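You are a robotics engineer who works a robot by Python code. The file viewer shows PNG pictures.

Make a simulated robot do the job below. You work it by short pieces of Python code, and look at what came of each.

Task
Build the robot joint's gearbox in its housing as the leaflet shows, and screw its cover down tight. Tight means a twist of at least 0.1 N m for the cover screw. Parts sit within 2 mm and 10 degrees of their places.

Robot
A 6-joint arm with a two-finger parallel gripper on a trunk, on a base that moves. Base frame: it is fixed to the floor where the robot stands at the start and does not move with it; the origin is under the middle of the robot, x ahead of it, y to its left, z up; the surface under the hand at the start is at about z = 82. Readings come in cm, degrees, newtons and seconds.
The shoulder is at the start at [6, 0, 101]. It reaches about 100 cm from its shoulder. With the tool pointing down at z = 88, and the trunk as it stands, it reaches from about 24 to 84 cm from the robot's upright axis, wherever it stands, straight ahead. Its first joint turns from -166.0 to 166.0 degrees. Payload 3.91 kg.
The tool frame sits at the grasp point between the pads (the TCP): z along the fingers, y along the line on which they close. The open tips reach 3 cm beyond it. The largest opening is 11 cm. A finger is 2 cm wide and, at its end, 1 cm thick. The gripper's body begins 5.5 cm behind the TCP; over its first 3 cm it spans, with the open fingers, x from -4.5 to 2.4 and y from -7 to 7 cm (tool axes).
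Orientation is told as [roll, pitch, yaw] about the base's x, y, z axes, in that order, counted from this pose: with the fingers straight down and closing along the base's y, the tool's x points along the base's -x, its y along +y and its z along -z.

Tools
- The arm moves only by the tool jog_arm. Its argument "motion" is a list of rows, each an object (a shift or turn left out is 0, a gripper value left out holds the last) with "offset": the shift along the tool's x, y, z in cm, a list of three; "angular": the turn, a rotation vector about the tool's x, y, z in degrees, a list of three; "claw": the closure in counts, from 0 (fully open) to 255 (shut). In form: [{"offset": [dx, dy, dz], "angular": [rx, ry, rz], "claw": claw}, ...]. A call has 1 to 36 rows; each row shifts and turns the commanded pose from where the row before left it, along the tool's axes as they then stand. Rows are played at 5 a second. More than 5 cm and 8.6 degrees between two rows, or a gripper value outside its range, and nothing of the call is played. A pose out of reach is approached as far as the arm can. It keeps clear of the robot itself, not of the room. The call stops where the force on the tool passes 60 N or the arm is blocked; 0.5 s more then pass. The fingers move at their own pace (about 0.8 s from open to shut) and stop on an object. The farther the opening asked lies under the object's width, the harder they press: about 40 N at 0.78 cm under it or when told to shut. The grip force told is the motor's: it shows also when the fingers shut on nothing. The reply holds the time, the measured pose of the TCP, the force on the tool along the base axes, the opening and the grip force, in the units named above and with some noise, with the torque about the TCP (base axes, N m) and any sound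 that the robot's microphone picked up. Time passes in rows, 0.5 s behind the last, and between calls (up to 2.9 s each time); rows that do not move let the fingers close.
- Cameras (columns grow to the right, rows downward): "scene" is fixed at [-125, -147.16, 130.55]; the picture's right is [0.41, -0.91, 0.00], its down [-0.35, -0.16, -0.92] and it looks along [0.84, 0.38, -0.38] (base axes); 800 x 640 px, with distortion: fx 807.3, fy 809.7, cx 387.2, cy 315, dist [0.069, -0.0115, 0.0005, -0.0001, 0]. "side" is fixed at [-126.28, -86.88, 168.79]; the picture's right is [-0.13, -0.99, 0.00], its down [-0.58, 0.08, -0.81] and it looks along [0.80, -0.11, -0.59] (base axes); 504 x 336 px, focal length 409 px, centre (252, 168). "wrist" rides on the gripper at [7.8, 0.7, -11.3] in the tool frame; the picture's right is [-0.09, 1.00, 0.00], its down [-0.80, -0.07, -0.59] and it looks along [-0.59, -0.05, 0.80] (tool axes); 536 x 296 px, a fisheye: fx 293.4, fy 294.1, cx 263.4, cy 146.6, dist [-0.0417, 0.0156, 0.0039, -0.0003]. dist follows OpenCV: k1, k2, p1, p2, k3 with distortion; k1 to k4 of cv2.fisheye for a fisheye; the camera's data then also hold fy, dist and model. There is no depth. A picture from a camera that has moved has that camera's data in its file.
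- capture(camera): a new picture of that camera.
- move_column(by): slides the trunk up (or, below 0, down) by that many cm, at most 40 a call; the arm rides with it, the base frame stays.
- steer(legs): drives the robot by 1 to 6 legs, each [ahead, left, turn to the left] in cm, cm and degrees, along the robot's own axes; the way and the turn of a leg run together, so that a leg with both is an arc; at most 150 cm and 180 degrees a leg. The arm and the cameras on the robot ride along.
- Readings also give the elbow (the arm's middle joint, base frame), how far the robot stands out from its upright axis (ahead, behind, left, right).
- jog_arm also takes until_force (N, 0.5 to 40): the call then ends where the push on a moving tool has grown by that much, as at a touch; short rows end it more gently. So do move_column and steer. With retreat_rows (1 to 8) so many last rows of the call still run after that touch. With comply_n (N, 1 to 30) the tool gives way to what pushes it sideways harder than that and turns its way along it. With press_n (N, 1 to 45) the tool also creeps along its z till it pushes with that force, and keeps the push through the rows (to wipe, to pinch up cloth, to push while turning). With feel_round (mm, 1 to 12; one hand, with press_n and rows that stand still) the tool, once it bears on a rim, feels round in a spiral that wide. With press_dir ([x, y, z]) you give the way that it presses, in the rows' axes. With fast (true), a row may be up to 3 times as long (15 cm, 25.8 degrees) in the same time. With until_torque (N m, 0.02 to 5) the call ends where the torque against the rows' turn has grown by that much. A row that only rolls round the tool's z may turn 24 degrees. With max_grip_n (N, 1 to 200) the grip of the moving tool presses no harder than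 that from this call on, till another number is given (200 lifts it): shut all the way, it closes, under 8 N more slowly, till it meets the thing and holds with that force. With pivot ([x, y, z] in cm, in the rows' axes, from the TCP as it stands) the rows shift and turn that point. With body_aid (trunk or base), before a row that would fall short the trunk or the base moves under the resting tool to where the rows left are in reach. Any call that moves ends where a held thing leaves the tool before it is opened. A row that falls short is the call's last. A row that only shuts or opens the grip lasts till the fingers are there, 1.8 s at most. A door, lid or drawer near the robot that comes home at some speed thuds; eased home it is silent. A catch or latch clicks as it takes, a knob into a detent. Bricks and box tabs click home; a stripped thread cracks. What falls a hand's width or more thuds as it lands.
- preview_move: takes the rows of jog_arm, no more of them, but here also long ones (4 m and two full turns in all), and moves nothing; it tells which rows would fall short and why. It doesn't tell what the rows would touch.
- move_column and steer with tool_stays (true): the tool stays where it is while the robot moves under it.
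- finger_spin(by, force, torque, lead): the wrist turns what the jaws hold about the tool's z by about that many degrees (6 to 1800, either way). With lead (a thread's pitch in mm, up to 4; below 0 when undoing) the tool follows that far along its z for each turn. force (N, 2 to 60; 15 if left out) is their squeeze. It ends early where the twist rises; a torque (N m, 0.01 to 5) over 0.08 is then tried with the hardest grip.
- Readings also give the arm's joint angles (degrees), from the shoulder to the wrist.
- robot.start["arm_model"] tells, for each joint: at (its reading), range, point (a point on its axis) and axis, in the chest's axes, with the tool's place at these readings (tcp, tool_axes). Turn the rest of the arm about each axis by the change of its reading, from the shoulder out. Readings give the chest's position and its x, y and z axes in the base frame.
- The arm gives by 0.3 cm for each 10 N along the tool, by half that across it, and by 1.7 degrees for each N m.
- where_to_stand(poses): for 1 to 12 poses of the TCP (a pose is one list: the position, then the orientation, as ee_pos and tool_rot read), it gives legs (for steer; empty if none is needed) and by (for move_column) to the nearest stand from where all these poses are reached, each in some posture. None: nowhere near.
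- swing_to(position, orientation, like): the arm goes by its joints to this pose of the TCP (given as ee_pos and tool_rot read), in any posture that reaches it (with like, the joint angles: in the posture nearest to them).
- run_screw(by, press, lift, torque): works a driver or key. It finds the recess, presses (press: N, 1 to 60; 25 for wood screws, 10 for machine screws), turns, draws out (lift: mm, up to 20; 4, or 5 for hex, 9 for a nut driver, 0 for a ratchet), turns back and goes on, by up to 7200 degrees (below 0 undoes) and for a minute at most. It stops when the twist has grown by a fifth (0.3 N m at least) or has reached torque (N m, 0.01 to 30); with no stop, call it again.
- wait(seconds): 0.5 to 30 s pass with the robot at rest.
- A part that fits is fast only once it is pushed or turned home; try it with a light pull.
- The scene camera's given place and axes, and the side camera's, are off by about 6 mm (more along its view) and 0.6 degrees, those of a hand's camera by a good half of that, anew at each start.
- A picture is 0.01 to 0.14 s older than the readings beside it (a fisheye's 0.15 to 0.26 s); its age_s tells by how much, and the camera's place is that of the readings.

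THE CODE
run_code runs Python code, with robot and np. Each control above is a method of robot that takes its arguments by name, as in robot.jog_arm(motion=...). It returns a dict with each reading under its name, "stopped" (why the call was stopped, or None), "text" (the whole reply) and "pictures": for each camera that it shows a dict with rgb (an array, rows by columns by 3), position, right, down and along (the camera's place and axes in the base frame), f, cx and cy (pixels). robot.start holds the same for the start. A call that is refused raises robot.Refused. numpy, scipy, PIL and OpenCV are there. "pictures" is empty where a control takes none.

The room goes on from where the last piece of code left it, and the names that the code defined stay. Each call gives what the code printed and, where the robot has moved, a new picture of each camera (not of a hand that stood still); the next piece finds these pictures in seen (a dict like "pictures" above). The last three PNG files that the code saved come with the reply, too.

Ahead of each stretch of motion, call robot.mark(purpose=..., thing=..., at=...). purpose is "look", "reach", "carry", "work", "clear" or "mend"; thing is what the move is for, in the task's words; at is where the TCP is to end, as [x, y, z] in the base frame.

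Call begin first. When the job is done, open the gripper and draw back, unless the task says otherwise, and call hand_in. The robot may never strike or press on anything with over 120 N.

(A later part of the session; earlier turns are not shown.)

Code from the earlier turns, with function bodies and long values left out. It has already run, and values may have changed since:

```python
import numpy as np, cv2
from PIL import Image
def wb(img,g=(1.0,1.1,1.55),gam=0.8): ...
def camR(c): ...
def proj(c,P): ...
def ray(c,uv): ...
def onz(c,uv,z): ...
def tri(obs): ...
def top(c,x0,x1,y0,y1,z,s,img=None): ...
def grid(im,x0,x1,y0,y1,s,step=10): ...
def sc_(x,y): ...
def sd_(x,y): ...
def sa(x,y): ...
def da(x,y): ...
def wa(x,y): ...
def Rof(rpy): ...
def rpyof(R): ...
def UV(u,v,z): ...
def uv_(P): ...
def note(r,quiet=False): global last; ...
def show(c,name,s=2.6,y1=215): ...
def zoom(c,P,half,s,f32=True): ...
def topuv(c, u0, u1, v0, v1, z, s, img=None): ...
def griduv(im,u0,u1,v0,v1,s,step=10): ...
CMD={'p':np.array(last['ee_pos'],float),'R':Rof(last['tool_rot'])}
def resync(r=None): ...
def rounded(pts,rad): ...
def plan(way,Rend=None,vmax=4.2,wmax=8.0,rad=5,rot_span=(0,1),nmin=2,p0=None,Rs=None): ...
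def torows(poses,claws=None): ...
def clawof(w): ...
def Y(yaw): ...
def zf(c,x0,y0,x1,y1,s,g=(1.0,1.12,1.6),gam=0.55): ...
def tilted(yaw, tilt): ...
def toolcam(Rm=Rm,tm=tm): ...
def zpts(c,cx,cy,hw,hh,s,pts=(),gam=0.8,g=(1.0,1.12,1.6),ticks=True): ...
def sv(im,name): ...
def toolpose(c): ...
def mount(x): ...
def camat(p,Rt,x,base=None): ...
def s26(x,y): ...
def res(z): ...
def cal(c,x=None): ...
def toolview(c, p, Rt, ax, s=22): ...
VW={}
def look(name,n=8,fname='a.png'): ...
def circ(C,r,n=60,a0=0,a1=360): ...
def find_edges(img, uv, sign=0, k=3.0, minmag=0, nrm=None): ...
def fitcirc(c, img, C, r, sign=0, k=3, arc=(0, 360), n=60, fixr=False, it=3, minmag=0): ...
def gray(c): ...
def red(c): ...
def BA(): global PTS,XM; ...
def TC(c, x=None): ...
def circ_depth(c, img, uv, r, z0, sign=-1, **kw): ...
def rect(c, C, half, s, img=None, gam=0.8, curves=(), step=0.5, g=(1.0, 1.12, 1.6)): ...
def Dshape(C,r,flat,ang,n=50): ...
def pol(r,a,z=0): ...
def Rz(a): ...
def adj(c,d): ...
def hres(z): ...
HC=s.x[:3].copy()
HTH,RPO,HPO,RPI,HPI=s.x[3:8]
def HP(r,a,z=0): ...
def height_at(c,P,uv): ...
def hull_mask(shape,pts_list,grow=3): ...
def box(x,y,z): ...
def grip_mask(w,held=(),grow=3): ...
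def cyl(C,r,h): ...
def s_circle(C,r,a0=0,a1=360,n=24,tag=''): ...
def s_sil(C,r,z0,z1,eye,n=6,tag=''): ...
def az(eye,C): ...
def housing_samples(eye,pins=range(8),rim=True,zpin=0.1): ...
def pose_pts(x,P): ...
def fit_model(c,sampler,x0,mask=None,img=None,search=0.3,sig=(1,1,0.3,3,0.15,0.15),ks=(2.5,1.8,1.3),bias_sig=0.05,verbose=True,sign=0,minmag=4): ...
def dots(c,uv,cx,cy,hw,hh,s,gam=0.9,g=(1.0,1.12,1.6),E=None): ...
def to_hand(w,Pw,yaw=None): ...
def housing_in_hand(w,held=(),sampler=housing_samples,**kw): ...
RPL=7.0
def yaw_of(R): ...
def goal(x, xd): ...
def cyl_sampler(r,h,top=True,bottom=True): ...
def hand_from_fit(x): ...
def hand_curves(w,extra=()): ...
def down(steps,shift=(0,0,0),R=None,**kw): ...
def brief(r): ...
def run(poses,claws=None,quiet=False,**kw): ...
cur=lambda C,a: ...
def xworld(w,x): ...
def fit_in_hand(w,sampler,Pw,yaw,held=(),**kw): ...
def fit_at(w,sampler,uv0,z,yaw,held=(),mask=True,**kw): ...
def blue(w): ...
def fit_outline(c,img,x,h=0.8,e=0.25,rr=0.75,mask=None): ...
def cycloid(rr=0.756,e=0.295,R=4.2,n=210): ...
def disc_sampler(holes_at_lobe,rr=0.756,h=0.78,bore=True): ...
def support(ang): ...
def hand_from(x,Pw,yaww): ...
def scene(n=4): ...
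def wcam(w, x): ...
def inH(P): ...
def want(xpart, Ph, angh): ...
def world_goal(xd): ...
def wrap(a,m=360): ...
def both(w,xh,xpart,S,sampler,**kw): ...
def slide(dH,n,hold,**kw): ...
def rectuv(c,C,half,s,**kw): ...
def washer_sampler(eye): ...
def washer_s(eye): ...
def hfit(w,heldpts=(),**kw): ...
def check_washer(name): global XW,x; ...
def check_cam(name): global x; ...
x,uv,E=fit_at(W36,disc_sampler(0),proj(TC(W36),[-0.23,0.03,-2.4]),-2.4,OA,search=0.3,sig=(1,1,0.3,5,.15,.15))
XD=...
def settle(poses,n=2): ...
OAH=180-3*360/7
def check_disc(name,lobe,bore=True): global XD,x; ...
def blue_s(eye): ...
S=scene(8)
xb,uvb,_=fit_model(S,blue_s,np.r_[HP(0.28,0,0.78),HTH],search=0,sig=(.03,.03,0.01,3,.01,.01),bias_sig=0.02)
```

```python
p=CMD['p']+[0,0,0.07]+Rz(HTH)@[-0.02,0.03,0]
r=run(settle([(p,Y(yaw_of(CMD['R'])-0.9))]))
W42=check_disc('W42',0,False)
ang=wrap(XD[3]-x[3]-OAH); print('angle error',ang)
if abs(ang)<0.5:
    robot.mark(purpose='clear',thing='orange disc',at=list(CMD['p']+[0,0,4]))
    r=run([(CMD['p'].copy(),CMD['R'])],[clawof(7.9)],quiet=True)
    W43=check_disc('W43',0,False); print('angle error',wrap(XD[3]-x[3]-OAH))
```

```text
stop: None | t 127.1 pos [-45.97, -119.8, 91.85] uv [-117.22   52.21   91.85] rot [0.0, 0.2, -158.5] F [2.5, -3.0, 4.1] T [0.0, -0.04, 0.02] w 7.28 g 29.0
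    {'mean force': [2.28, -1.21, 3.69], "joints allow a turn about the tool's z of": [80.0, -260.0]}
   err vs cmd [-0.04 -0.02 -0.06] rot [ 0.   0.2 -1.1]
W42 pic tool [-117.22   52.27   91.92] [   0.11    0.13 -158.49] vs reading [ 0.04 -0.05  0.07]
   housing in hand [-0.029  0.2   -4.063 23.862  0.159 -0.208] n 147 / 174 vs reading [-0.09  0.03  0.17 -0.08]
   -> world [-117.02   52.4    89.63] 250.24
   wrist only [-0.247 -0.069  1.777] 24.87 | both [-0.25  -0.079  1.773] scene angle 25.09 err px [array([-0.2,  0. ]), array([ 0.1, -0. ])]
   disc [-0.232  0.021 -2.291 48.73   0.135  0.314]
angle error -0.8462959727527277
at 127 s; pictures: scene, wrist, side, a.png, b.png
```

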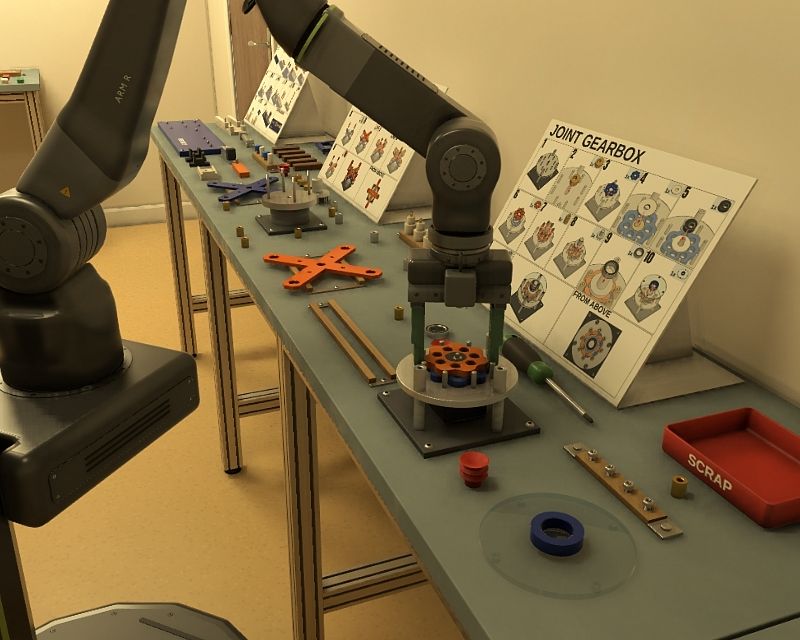

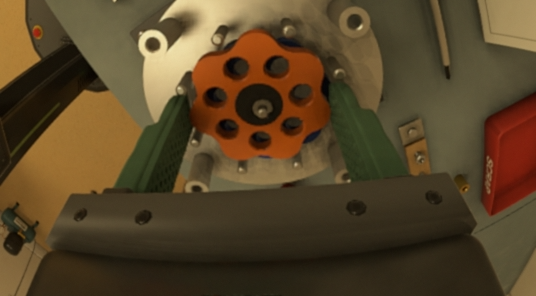

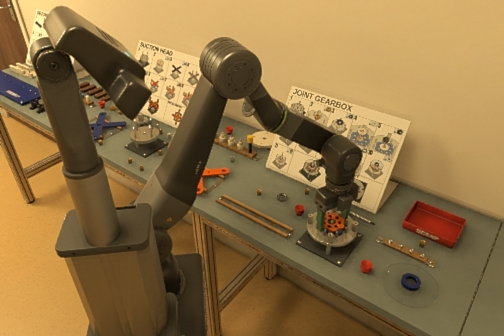

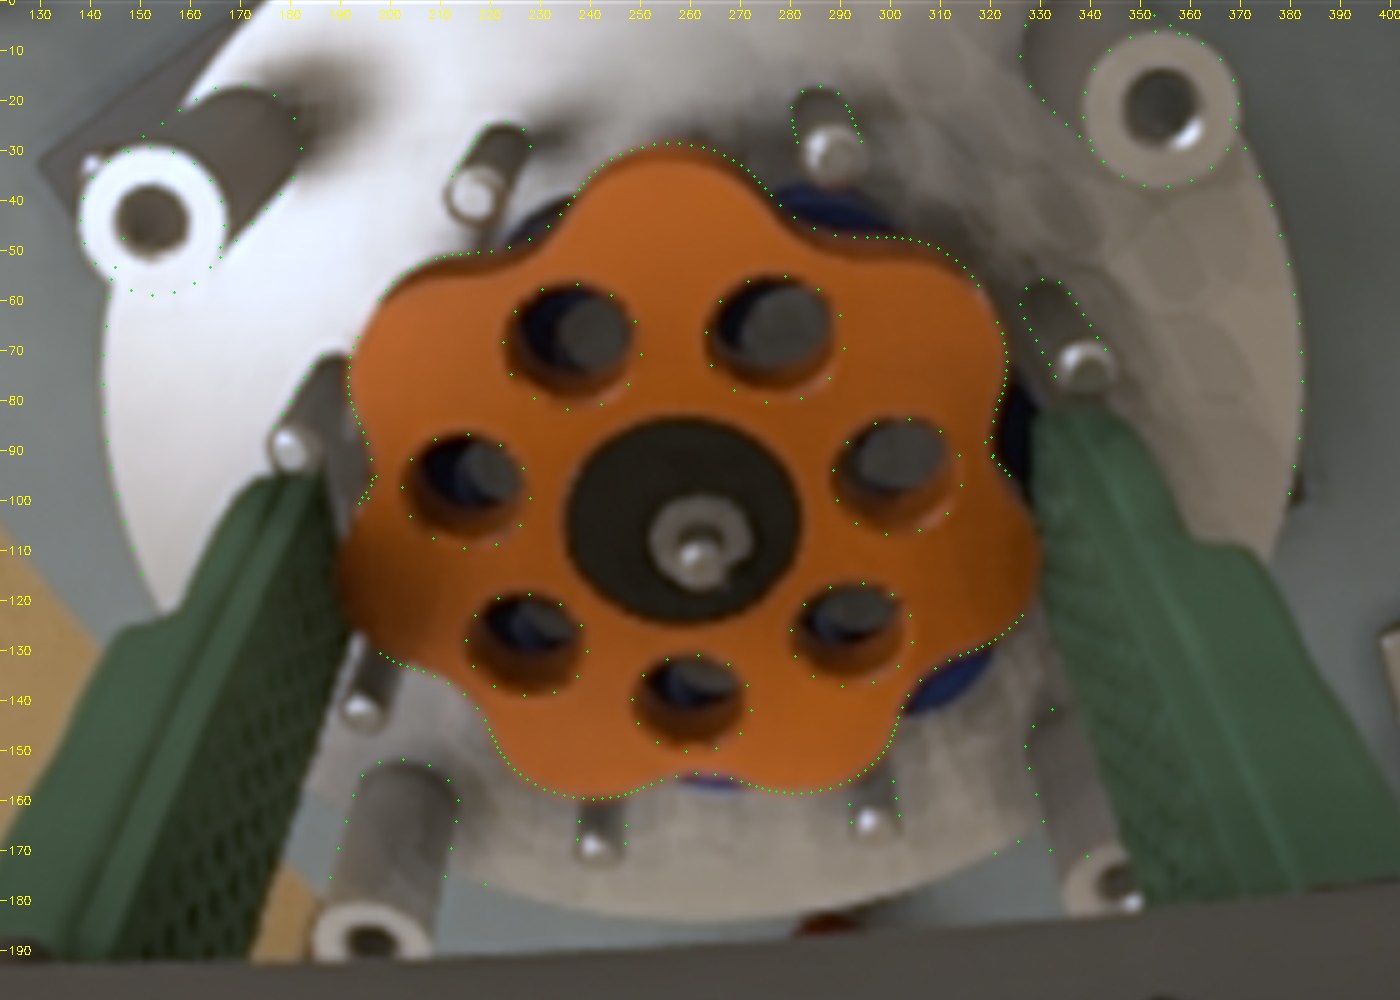

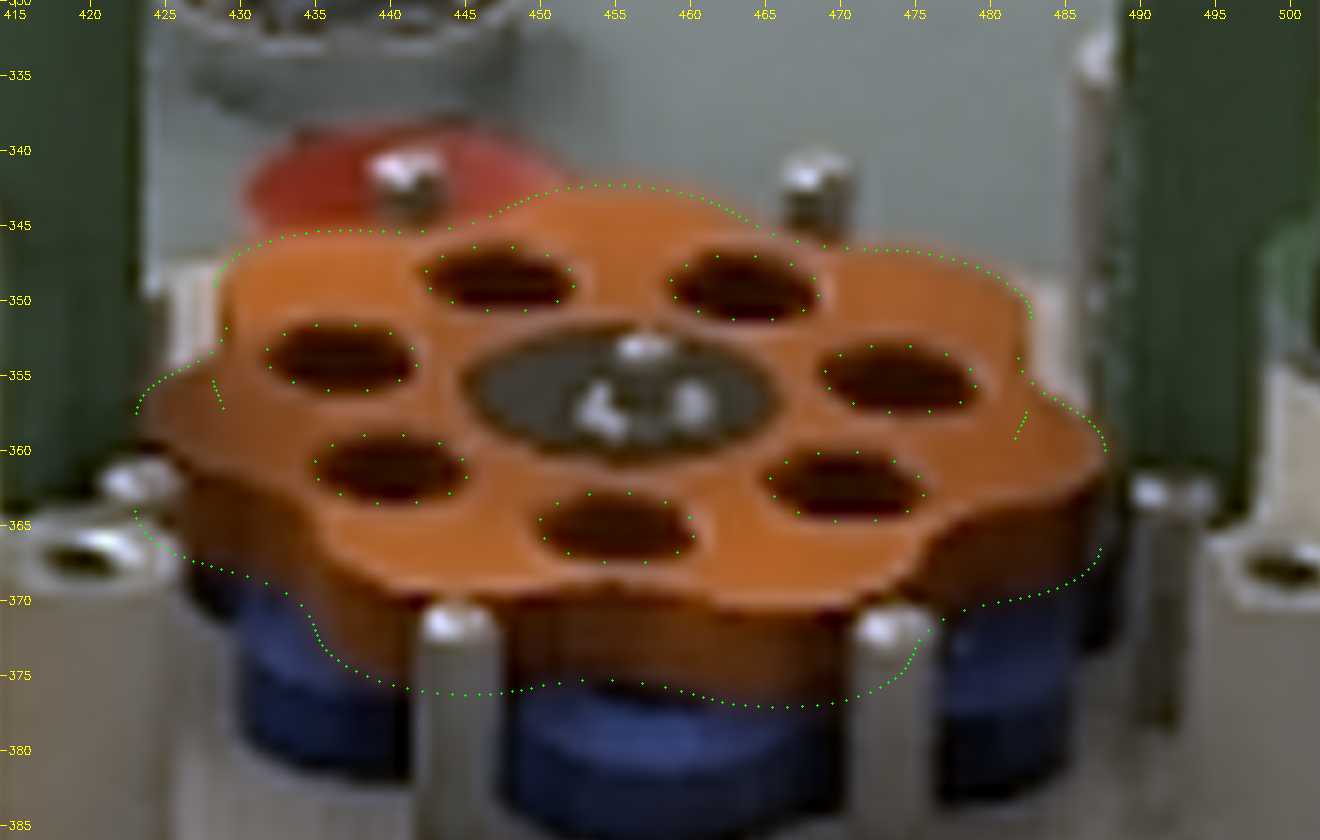

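```python
p=CMD['p']+[0,0,0.1]+Rz(HTH)@[-0.02,0.07,0]
r=run(settle([(p,Y(yaw_of(CMD['R'])+0.9))]))
W42=check_disc('W42',0,False)
ang=wrap(XD[3]-x[3]-OAH); print('angle error',ang)
if abs(ang)<0.5:
    robot.mark(purpose='clear',thing='orange disc',at=list(CMD['p']+[0,0,4]))
    r=run([(CMD['p'].copy(),CMD['R'])],[clawof(7.9)],quiet=True)
    W43=check_disc('W43',0,False); print('angle error',wrap(XD[3]-x[3]-OAH))
S=scene(8); xb,uvb,_=fit_model(S,blue_s,np.r_[HP(0.28,0,0.78),HTH],search=0,sig=(.03,.03,0.01,3,.01,.01),bias_sig=0.02); print('blue',inH(xb[:3]),wrap(xb[3]-HTH))
```

```text
stop: None | t 127.9 pos [-45.95, -119.77, 91.84] uv [-117.18   52.2    91.84] rot [-0.1, 0.2, -157.6] F [1.8, 0.1, 1.7] T [-0.01, 0.0, 0.01] w 7.28 g 29.4
    {'mean force': [0.26, -1.23, 1.59], "joints allow a turn about the tool's z of": [80.0, -260.0]}
   err vs cmd [-0.08  0.04 -0.17] rot [-0.1  0.2 -1.1]
W42 pic tool [-117.12   52.2    91.82] [   0.05    0.26 -157.66] vs reading [ 0.05  0.04 -0.02]
   housing in hand [ 0.011  0.224 -4.064 23.116  0.19  -0.224] n 148 / 173 vs reading [-0.14 -0.05  0.07  0.01]
   -> world [-116.9    52.32   89.53] 251.15
   wrist only [-0.292 -0.082  1.773] 25.69 | both [-0.295 -0.087  1.773] scene angle 25.86 err px [array([-0.1,  0. ]), array([ 0., -0.])]
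   disc [-0.233  0.022 -2.292 48.807  0.335  0.283]
angle error -0.022937335990036445
    {'mean force': [0.66, -0.18, 0.84], "joints allow a turn about the tool's z of": [80.0, -260.0]}
W43 pic tool [-117.17   52.12   91.84] [  -0.05    0.33 -157.63] vs reading [-0.    0.07  0.14]
   housing in hand [-0.03   0.259 -3.995 23.096  0.218 -0.306] n 151 / 179 vs reading [-0.11 -0.08  0.15  0.02]
   -> world [-116.93   52.29   89.61] 251.14
   wrist only [-0.283 -0.082  1.77 ] 25.67 | both [-0.301 -0.082  1.799] scene angle 25.82 err px [array([-0.2,  0. ]), array([ 0.1, -0. ])]
   disc [-0.284  0.059 -2.198 48.769  0.187 -0.026]
angle error -0.04133590608230975
fit [ -46.097 -120.238   88.474  225.127    0.      -0.   ] sd [0.025 0.014 0.01  0.35 ] {'out': -0.003} n 71 / 78 med 0.06
blue [0.272 0.011 0.782] -0.31922378732340917
at 129 s; pictures: scene, wrist, side, a.png, b.png
```

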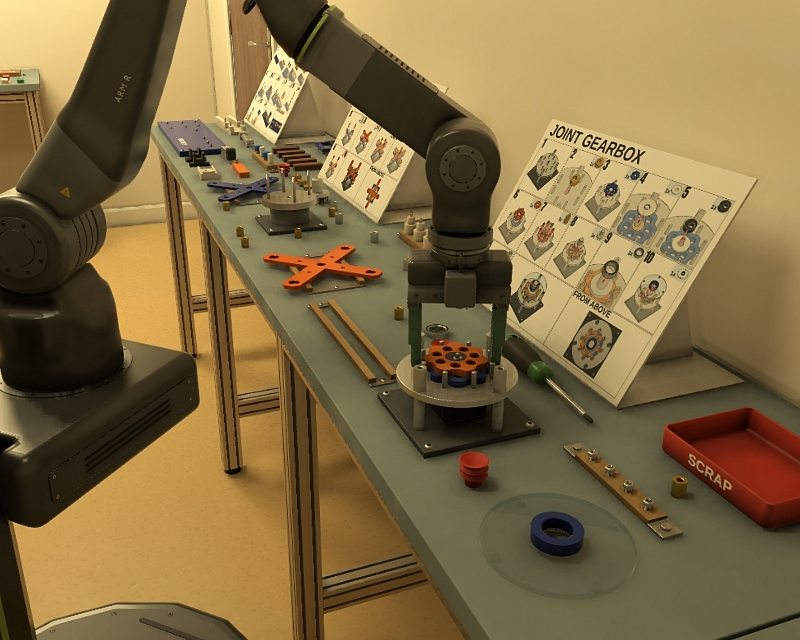

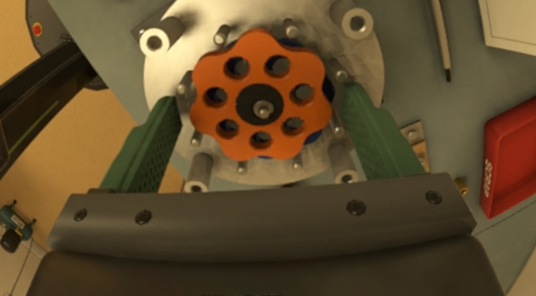

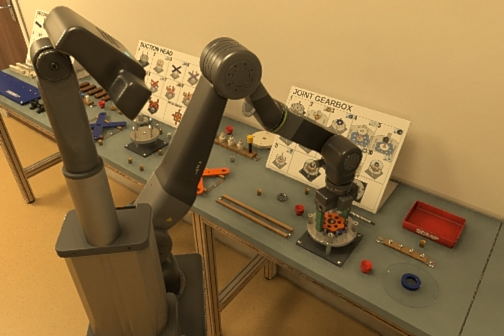

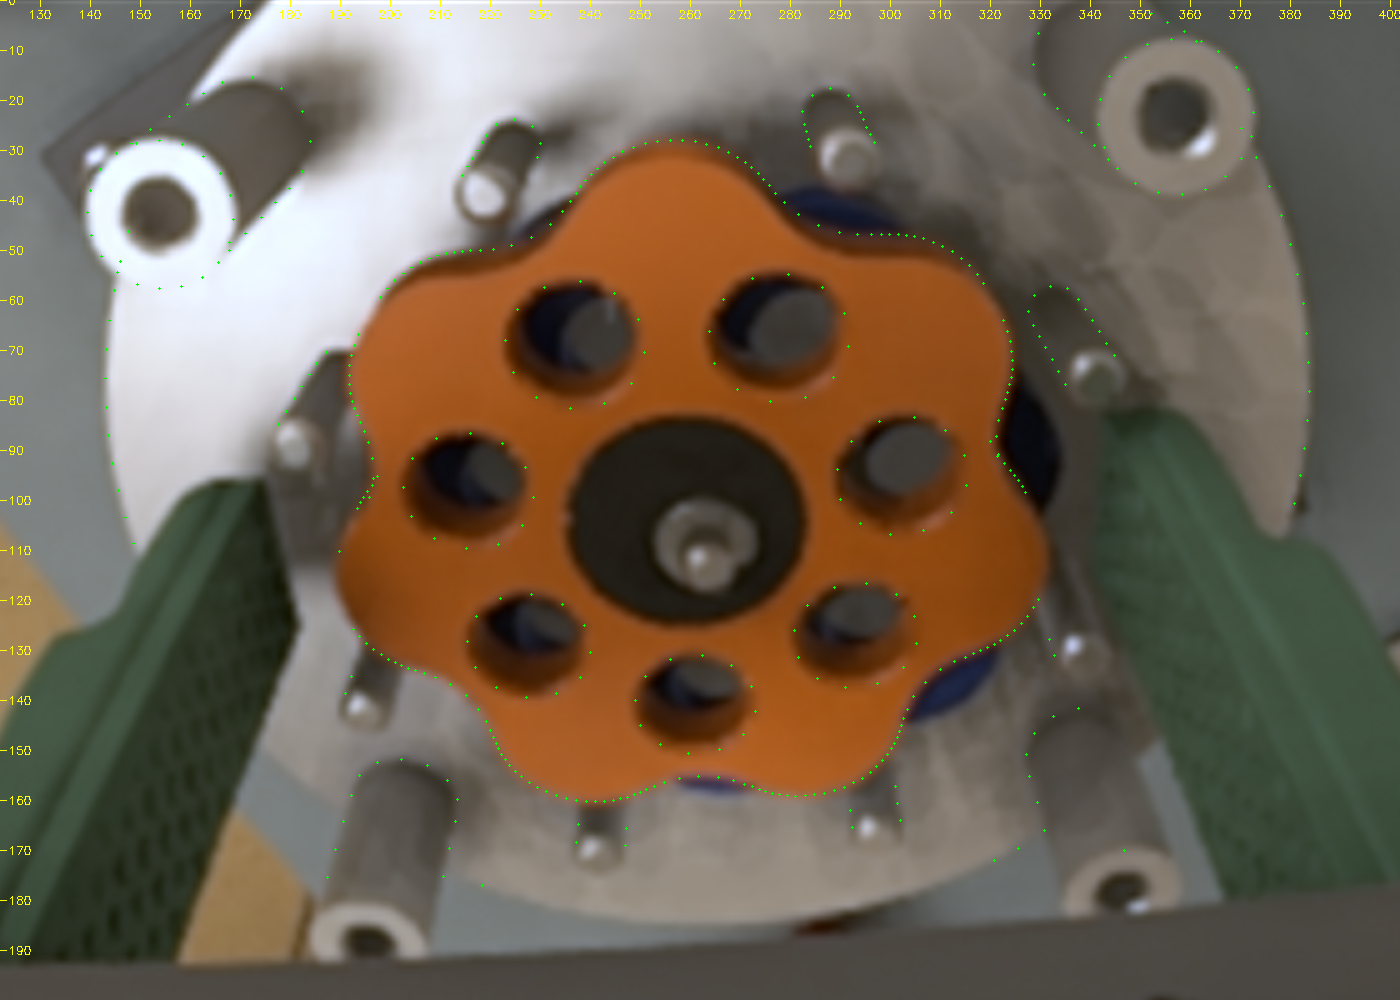

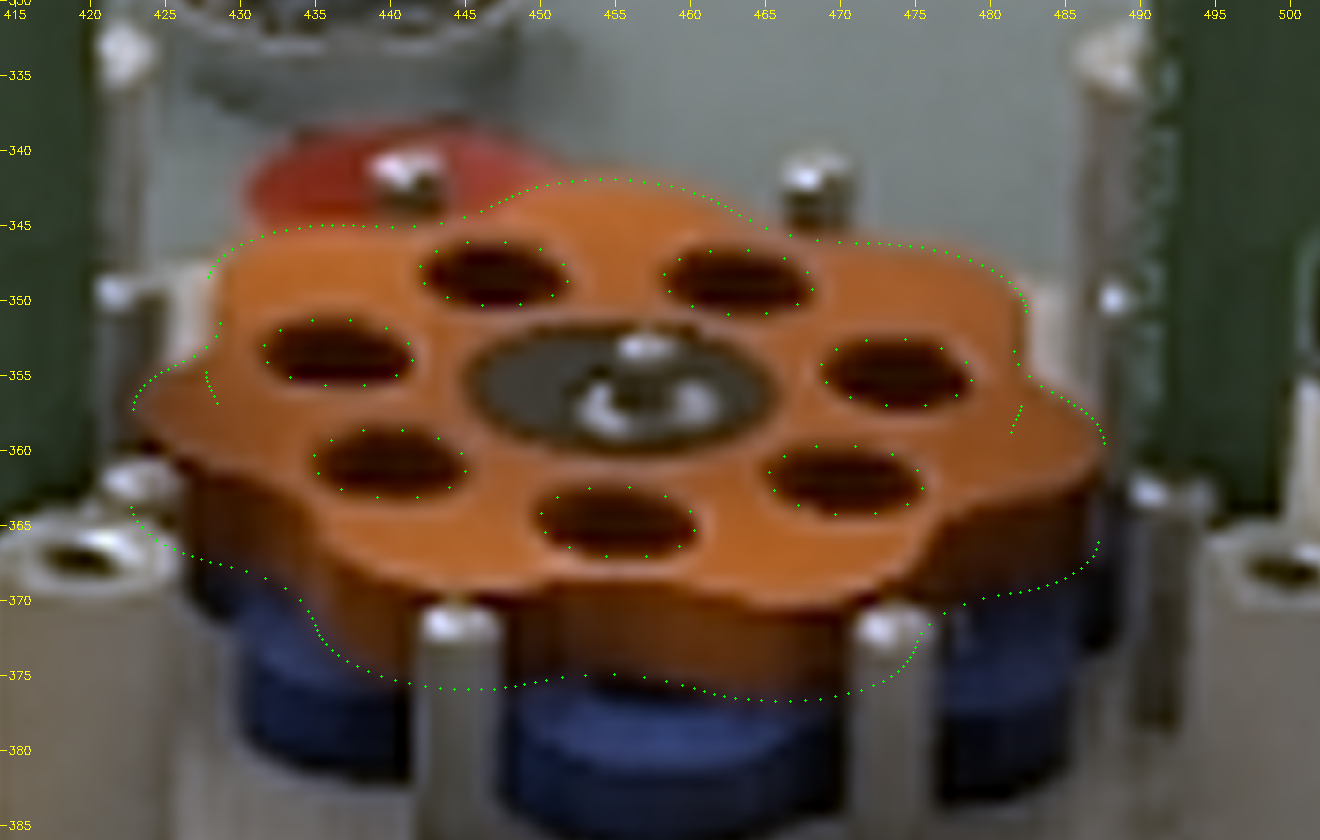

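```python
S=scene(6)
for k in ['r6','r7','brg']: print(k,uv_(PTS[k]),proj(S,PTS[k]))
print(proj(S,HC),proj(S,UV(-140,67,83.7)))
c=proj(S,UV(-115,58,85))
sv(zpts(S,c[0],c[1],170,90,4,g=(1,1,1),gam=0.9),'a.png')
w=look('W44',4,'b.png')
print(list(VW.keys()))
```

```text
r6 [-88.7   56.62  83.74] [398.641 307.605]
r7 [-100.94   66.59   83.71] [496.582 329.432]
brg [-95.64  59.73  82.64] [436.398 329.055]
[456.457 370.974] [689.295 482.388]
W44 pic tool [-117.17   52.12   91.84] [  -0.05    0.33 -157.63] vs reading [-0.    0.07  0.14]
['W5b', 'W6', 'W7', 'W8', 'W9', 'W10', 'W11', 'W12', 'W13', 'W14', 'W15', 'W16', 'W17', 'W18', 'W19', 'W20', 'W21', 'W22', 'W23', 'W24', 'W25', 'W26', 'W27', 'W28', 'W29', 'W30', 'W31', 'W32', 'W33', 'W34', 'W35', 'W36', 'W37', 'W38', 'W39', 'W40', 'W41', 'W42', 'W43', 'W44']
at 129 s; pictures: a.png, b.png
```

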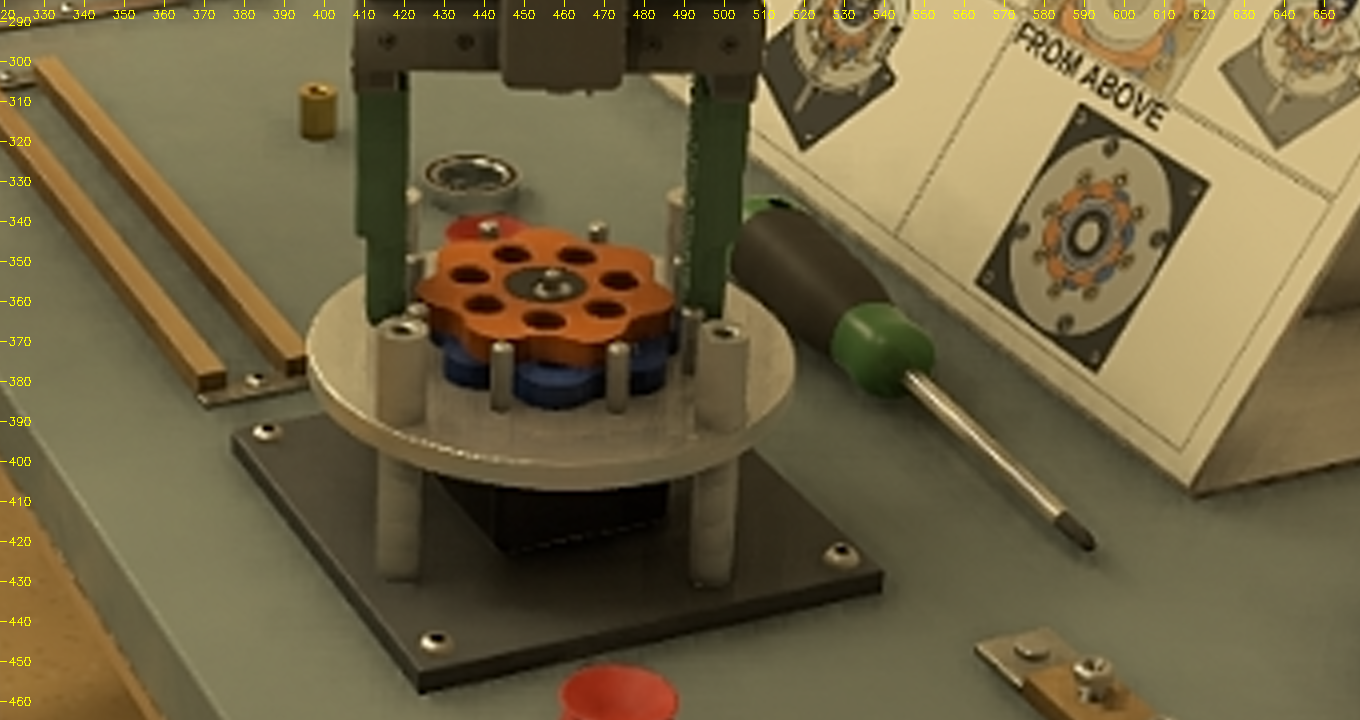

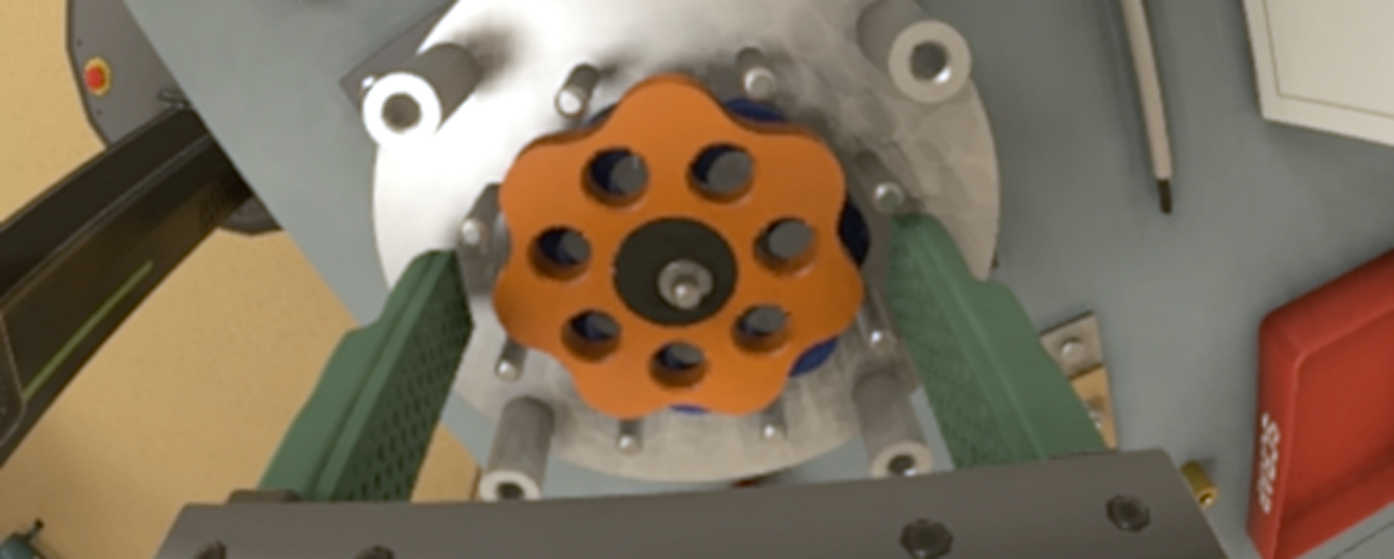

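```python
print(RPL,HC,uv_(HC),HTH)
sv(np.hstack([zpts(S,399,313,20,20,14,g=(1,1,1)),zpts(S,689,490,30,20,14,g=(1,1,1))]),'a.png')
Image.fromarray(S['rgb']).resize((1400,1120),Image.BICUBIC).save('b.png')
```

```text
7.0 [ -45.915 -120.036   87.692] [-117.34   52.41   87.69] 225.44573705170197
at 129 s; pictures: a.png, b.png
```

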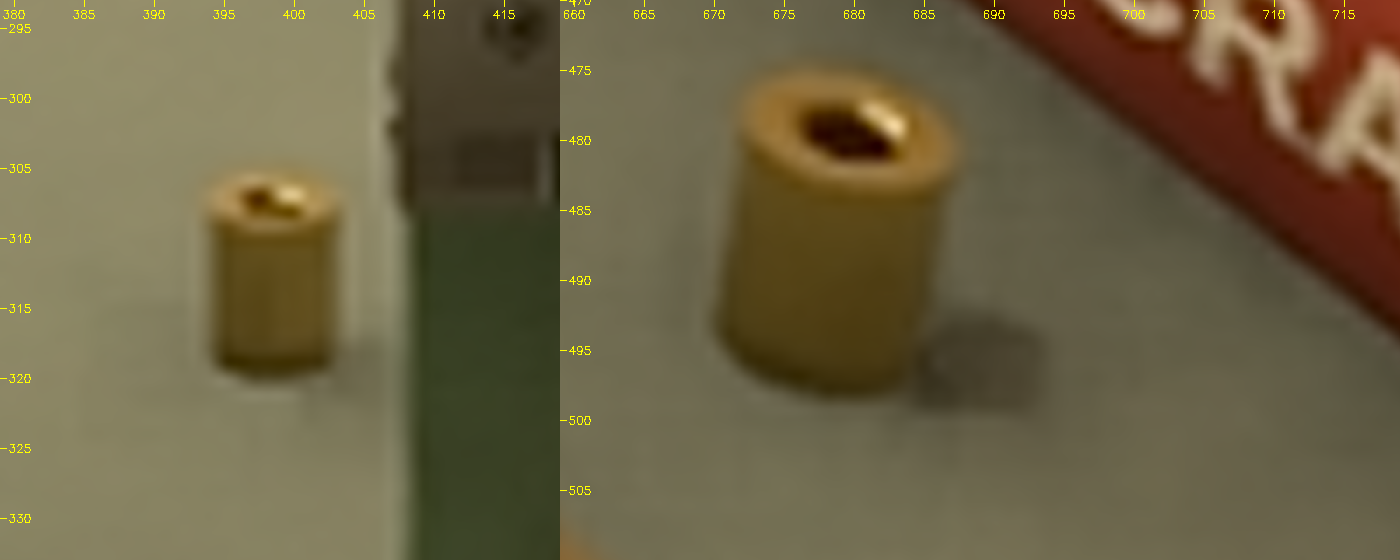

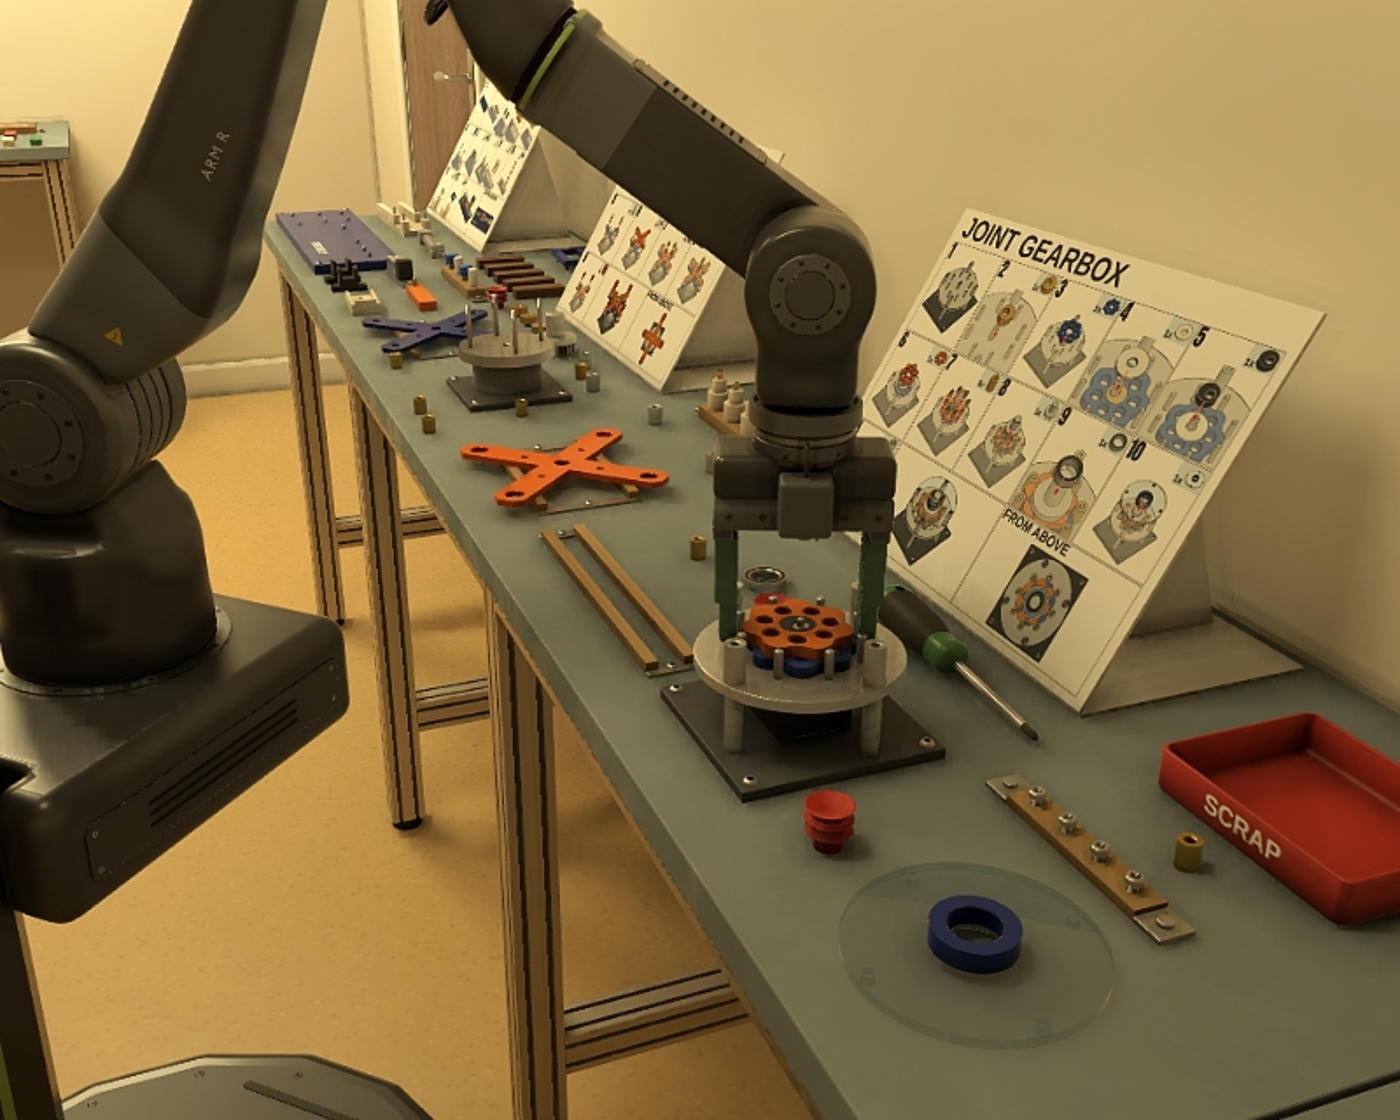

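```python
RR,RH=0.70,1.8
def roller_s(r=None,h=None,top=True,hole=False,sil=(0.15,None),bottom=True):
    def f(eye):
        r_=RR if r is None else r; h_=RH if h is None else h
        a=az(eye,(0,0)); S_=s_circle([0,0,0],r_,n=36,tag='top') if top else []
        if hole: S_+=s_circle([0,0,0],0.35,n=16,tag='hole')
        S_+=s_sil(np.zeros(3),r_,-h_+0.15,-sil[0],eye,8,'sil')
        if bottom: S_+=s_circle([0,0,-h_],r_,a-65,a+65,12,'bot')
        return S_
    return f
ims=[]
for uv0 in [(679.7,479.3),(398.6,307.5)]:
  for h in (1.7,1.8,1.9):
    P0=onz(S,uv0,81.95+h)
    x,uv,E=fit_model(S,roller_s(h=h),np.r_[P0,0],search=0.1,sig=(1,1,0.02,1,.1,.1),ks=(1.8,1.3,1.0),bias_sig=0.1)
    print(h,uv_(x[:3]))
    if h==1.8: ims.append(dots(S,uv,uv0[0],uv0[1]+7,20,20,14,g=(1,1,1),E=E))
sv(np.hstack(ims),'a.png')
def clearance(k,axis,hw=1.05):
    C=pol(4.2,45*k); Q=Rz(axis); best=9
    for j in range(4):
        d=(pol(6.2,22.5+90*j)-C)@Q
        dx=max(abs(abs(d[0])-(hw+0.5))-0.5,0); dy=max(abs(d[1])-1.0,0)
        best=min(best,np.hypot(dx,dy)-0.7)
    return best
for k in range(8): print(45*k,[ (int(y),round(clearance(k,y+90-HTH),2)) for y in (-180,-157.5,-135,-112.5,-90,-67.5,-45,-22.5)])
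```

```text
fit [ -51.389 -145.465   83.65    -0.      -0.012    0.   ] sd [0.035 0.007 0.02  1.   ] {'bot': 0.093, 'sil': -0.014, 'top': -0.015} n 60 / 64 med 0.11
1.7 [-139.2    66.52   83.65]
fit [ -51.54  -145.467   83.75    -0.      -0.01     0.   ] sd [0.035 0.007 0.02  1.   ] {'bot': -0.025, 'sil': -0.014, 'top': -0.015} n 61 / 64 med 0.08
1.8 [-139.3    66.42   83.75]
fit [ -51.692 -145.47    83.849   -0.      -0.006   -0.003] sd [0.035 0.008 0.02  1.   ] {'bot': -0.138, 'sil': -0.017, 'top': -0.018} n 60 / 64 med 0.12
1.9 [-139.41   66.31   83.85]
fit [ -22.812 -102.807   83.649   -0.       0.      -0.001] sd [0.056 0.026 0.02  1.   ] {'bot': -0.172, 'sil': -0.012, 'top': -0.259} n 58 / 64 med 0.07
1.7 [-88.83  56.57  83.65]
fit [ -23.002 -102.887   83.749   -0.       0.003    0.   ] sd [0.062 0.028 0.02  1.   ] {'bot': -0.33, 'sil': -0.013, 'top': -0.247} n 56 / 64 med 0.09
1.8 [-89.02  56.49  83.75]
fit [ -23.196 -102.97    83.849   -0.       0.003   -0.001] sd [0.07  0.032 0.02  1.   ] {'bot': -0.526, 'sil': -0.017, 'top': -0.229} n 55 / 64 med 0.14
1.9 [-89.21  56.41  83.85]
0 [(-180, 0.0), (-157, 0.03), (-135, -0.09), (-112, 0.61), (-90, 1.11), (-67, 1.17), (-45, 0.68), (-22, -0.02)]
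45 [(-180, 0.66), (-157, 1.15), (-135, 1.13), (-112, 0.63), (-90, -0.07), (-67, 0.02), (-45, 0.01), (-22, -0.05)]
90 [(-180, 1.11), (-157, 1.17), (-135, 0.68), (-112, -0.02), (-90, 0.0), (-67, 0.03), (-45, -0.09), (-22, 0.61)]
135 [(-180, -0.07), (-157, 0.02), (-135, 0.01), (-112, -0.05), (-90, 0.66), (-67, 1.15), (-45, 1.13), (-22, 0.63)]
180 [(-180, 0.0), (-157, 0.03), (-135, -0.09), (-112, 0.61), (-90, 1.11), (-67, 1.17), (-45, 0.68), (-22, -0.02)]
225 [(-180, 0.66), (-157, 1.15), (-135, 1.13), (-112, 0.63), (-90, -0.07), (-67, 0.02), (-45, 0.01), (-22, -0.05)]
270 [(-180, 1.11), (-157, 1.17), (-135, 0.68), (-112, -0.02), (-90, 0.0), (-67, 0.03), (-45, -0.09), (-22, 0.61)]
315 [(-180, -0.07), (-157, 0.02), (-135, 0.01), (-112, -0.05), (-90, 0.66), (-67, 1.15), (-45, 1.13), (-22, 0.63)]
at 129 s; pictures: a.png
```

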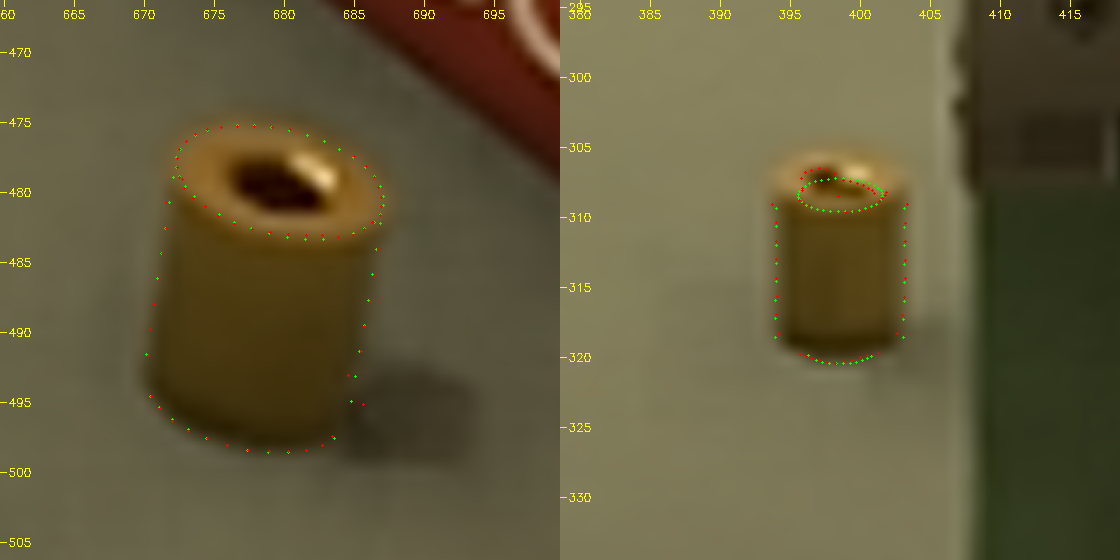

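```python
RR=0.69
CMD['p']=np.array([-45.99,-119.75,91.77]); CMD['R']=Rof([-0.1,0.3,-157.6])
R6=UV(-88.75,56.6,83.75); ZG=86.15
robot.mark(purpose='reach',thing='roller',at=[float(R6[0]),float(R6[1]),ZG])
p0=CMD['p']; H6=np.r_[R6[:2],89.0]
way=[np.r_[p0[:2],97.5],np.r_[R6[:2]*0.85+p0[:2]*0.15,96.5],H6]
P=settle(plan(way,Y(-157.5),rad=3.5))
cl=[None if p[0][2]<95 and i<6 else clawof(3.2) for i,p in enumerate(P)]
for p,c in zip(P,cl): print(uv_(p[0]),c)
run(P,cl)
w=look('W45',6,'a.png')
x,uv,E=fit_in_hand(w,roller_s(),R6,0,search=0.5,sig=(1,1,0.05,1,.1,.1))
c=uv.mean(0); sv(dots(w,uv,c[0],c[1],45,30,12,E=E),'b.png')
```

```text
[-117.2    52.16   92.45] None
[-117.17   52.16   94.5 ] None
[-115.39   52.44   97.15] 181
[-111.36   53.07   97.26] 181
[-107.31   53.7    97.09] 181
[-103.26   54.33   96.92] 181
[-99.21  54.97  96.76] 181
[-95.18  55.6   96.47] 181
[-91.84  56.12  94.29] 181
[-90.1   56.39  91.37] 181
[-89.09  56.55  89.59] 181
[-88.75  56.6   89.  ] 181
[-88.75  56.6   89.  ] 181
[-88.75  56.6   89.  ] 181
stop: None | t 131.7 pos [-22.67, -102.82, 88.85] uv [-88.73  56.67  88.85] rot [-0.2, 0.1, -157.6] F [0.7, 0.2, 0.8] T [0.0, -0.04, 0.03] w 3.22 g 0.1
    {'mean force': [0.17, -0.17, -0.09], "joints allow a turn about the tool's z of": [50.0, -290.0]}
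   err vs cmd [ 0.06 -0.04 -0.15] rot [-0.2  0.1 -0.1]
W45 pic tool [-88.55  56.81  88.92] [  -0.      0.15 -157.69] vs reading [0.23 0.04 0.07]
fit [ -0.194  -0.112  -5.168 157.69   -0.004  -0.154] sd [0.023 0.007 0.05  1.   ] {'bot': 0.005, 'sil': -0.013, 'top': 0.012} n 60 / 64 med 0.07
   -> world [-88.31  56.78  83.75] 360.0
at 132 s; pictures: scene, wrist, side, a.png, b.png
```

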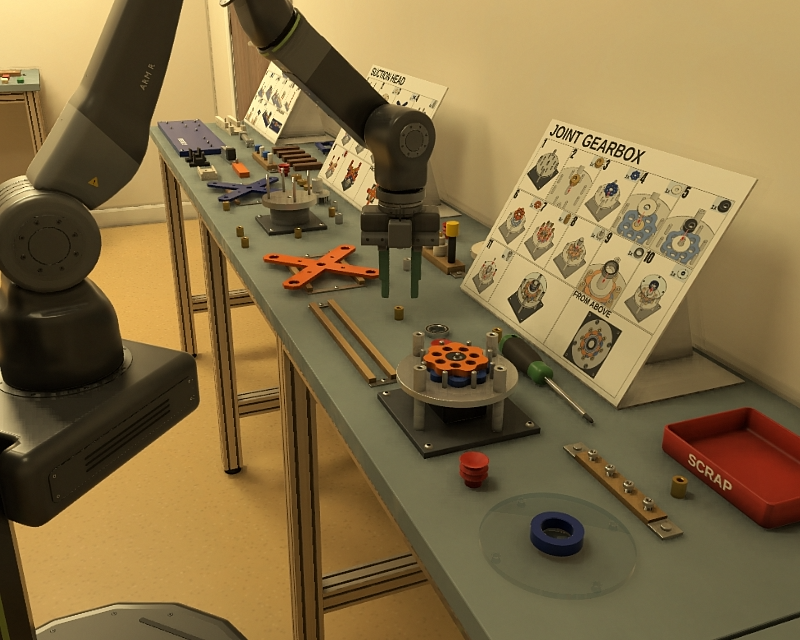

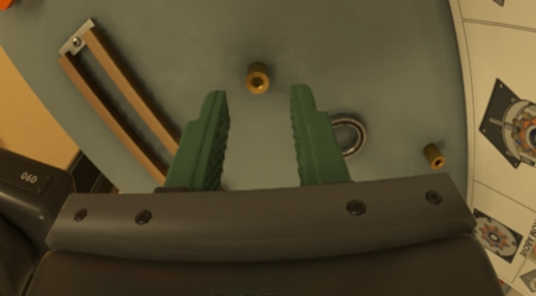

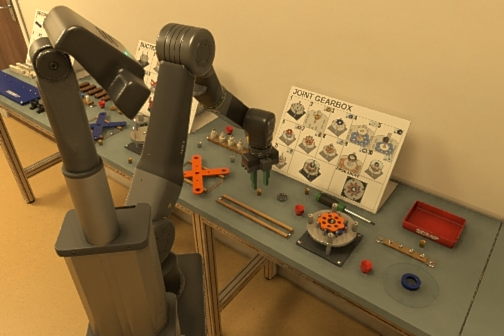

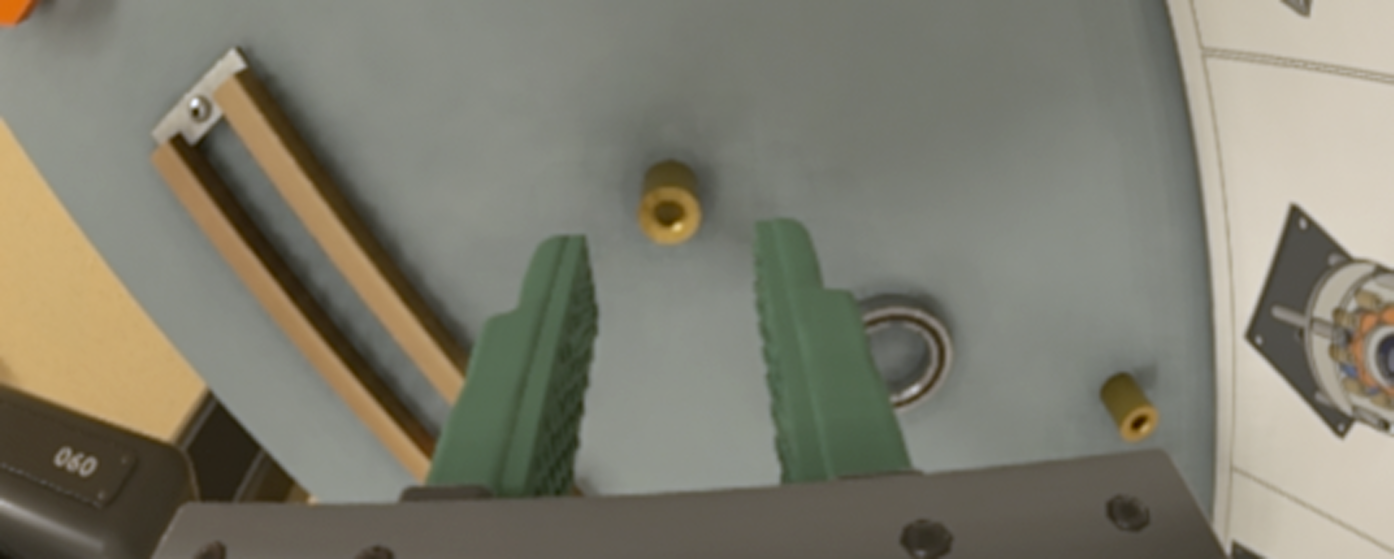

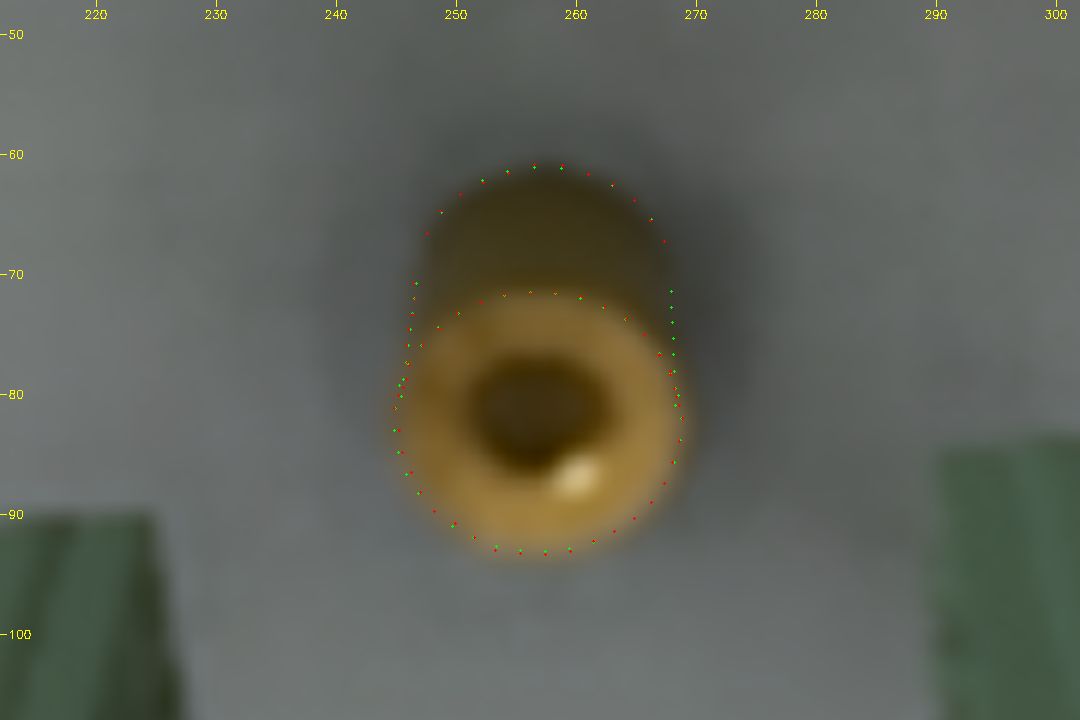

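```python
def grasp_roller(x,zt=-2.35,grip=30):
    p,R=goal([x[0],x[1],x[2],0],[0,0,zt,0])
    P=plan([np.r_[p[:2],p[2]+1.5],p],R,vmax=1.6,rad=1)
    P=P+[P[-1]]*2
    return run(P,[None]*(len(P)-2)+[255,255],max_grip_n=grip)
grasp_roller(x)
w=look('W46',6,'a.png')
xr,uv,E=fit_model(TC(w),roller_s(),np.array([0,0,-2.35,0]),grip_mask(w,grow=1),search=0.2,sig=(1,1,0.05,1,.1,.1))
c=proj(TC(w),[0,0,-2.8]); sv(dots(w,uv,c[0],c[1],45,30,12,E=E),'b.png')
```

```text
stop: None | t 133.7 pos [-22.45, -102.77, 86.17] uv [-88.54  56.79  86.17] rot [0.1, -0.1, -157.7] F [-0.1, -0.8, -0.7] T [-0.01, -0.01, 0.01] w 1.25 g 28.8
    {'mean force': [-0.58, 0.13, -0.06], "joints allow a turn about the tool's z of": [50.0, -290.0]}
   err vs cmd [ 0.15 -0.17 -0.01] rot [ 0.1 -0.1 -0.2]
W46 pic tool [-88.41  56.76  86.2 ] [   0.09    0.08 -157.63] vs reading [0.07 0.12 0.03]
fit [-0.065  0.006 -2.35   0.    -0.005 -0.001] sd [0.038 0.02  0.05  1.   ] {'bot': -0.009, 'sil': 0.0, 'top': 0.015} n 24 / 33 med 0.08
at 134 s; pictures: scene, wrist, side, a.png, b.png
```

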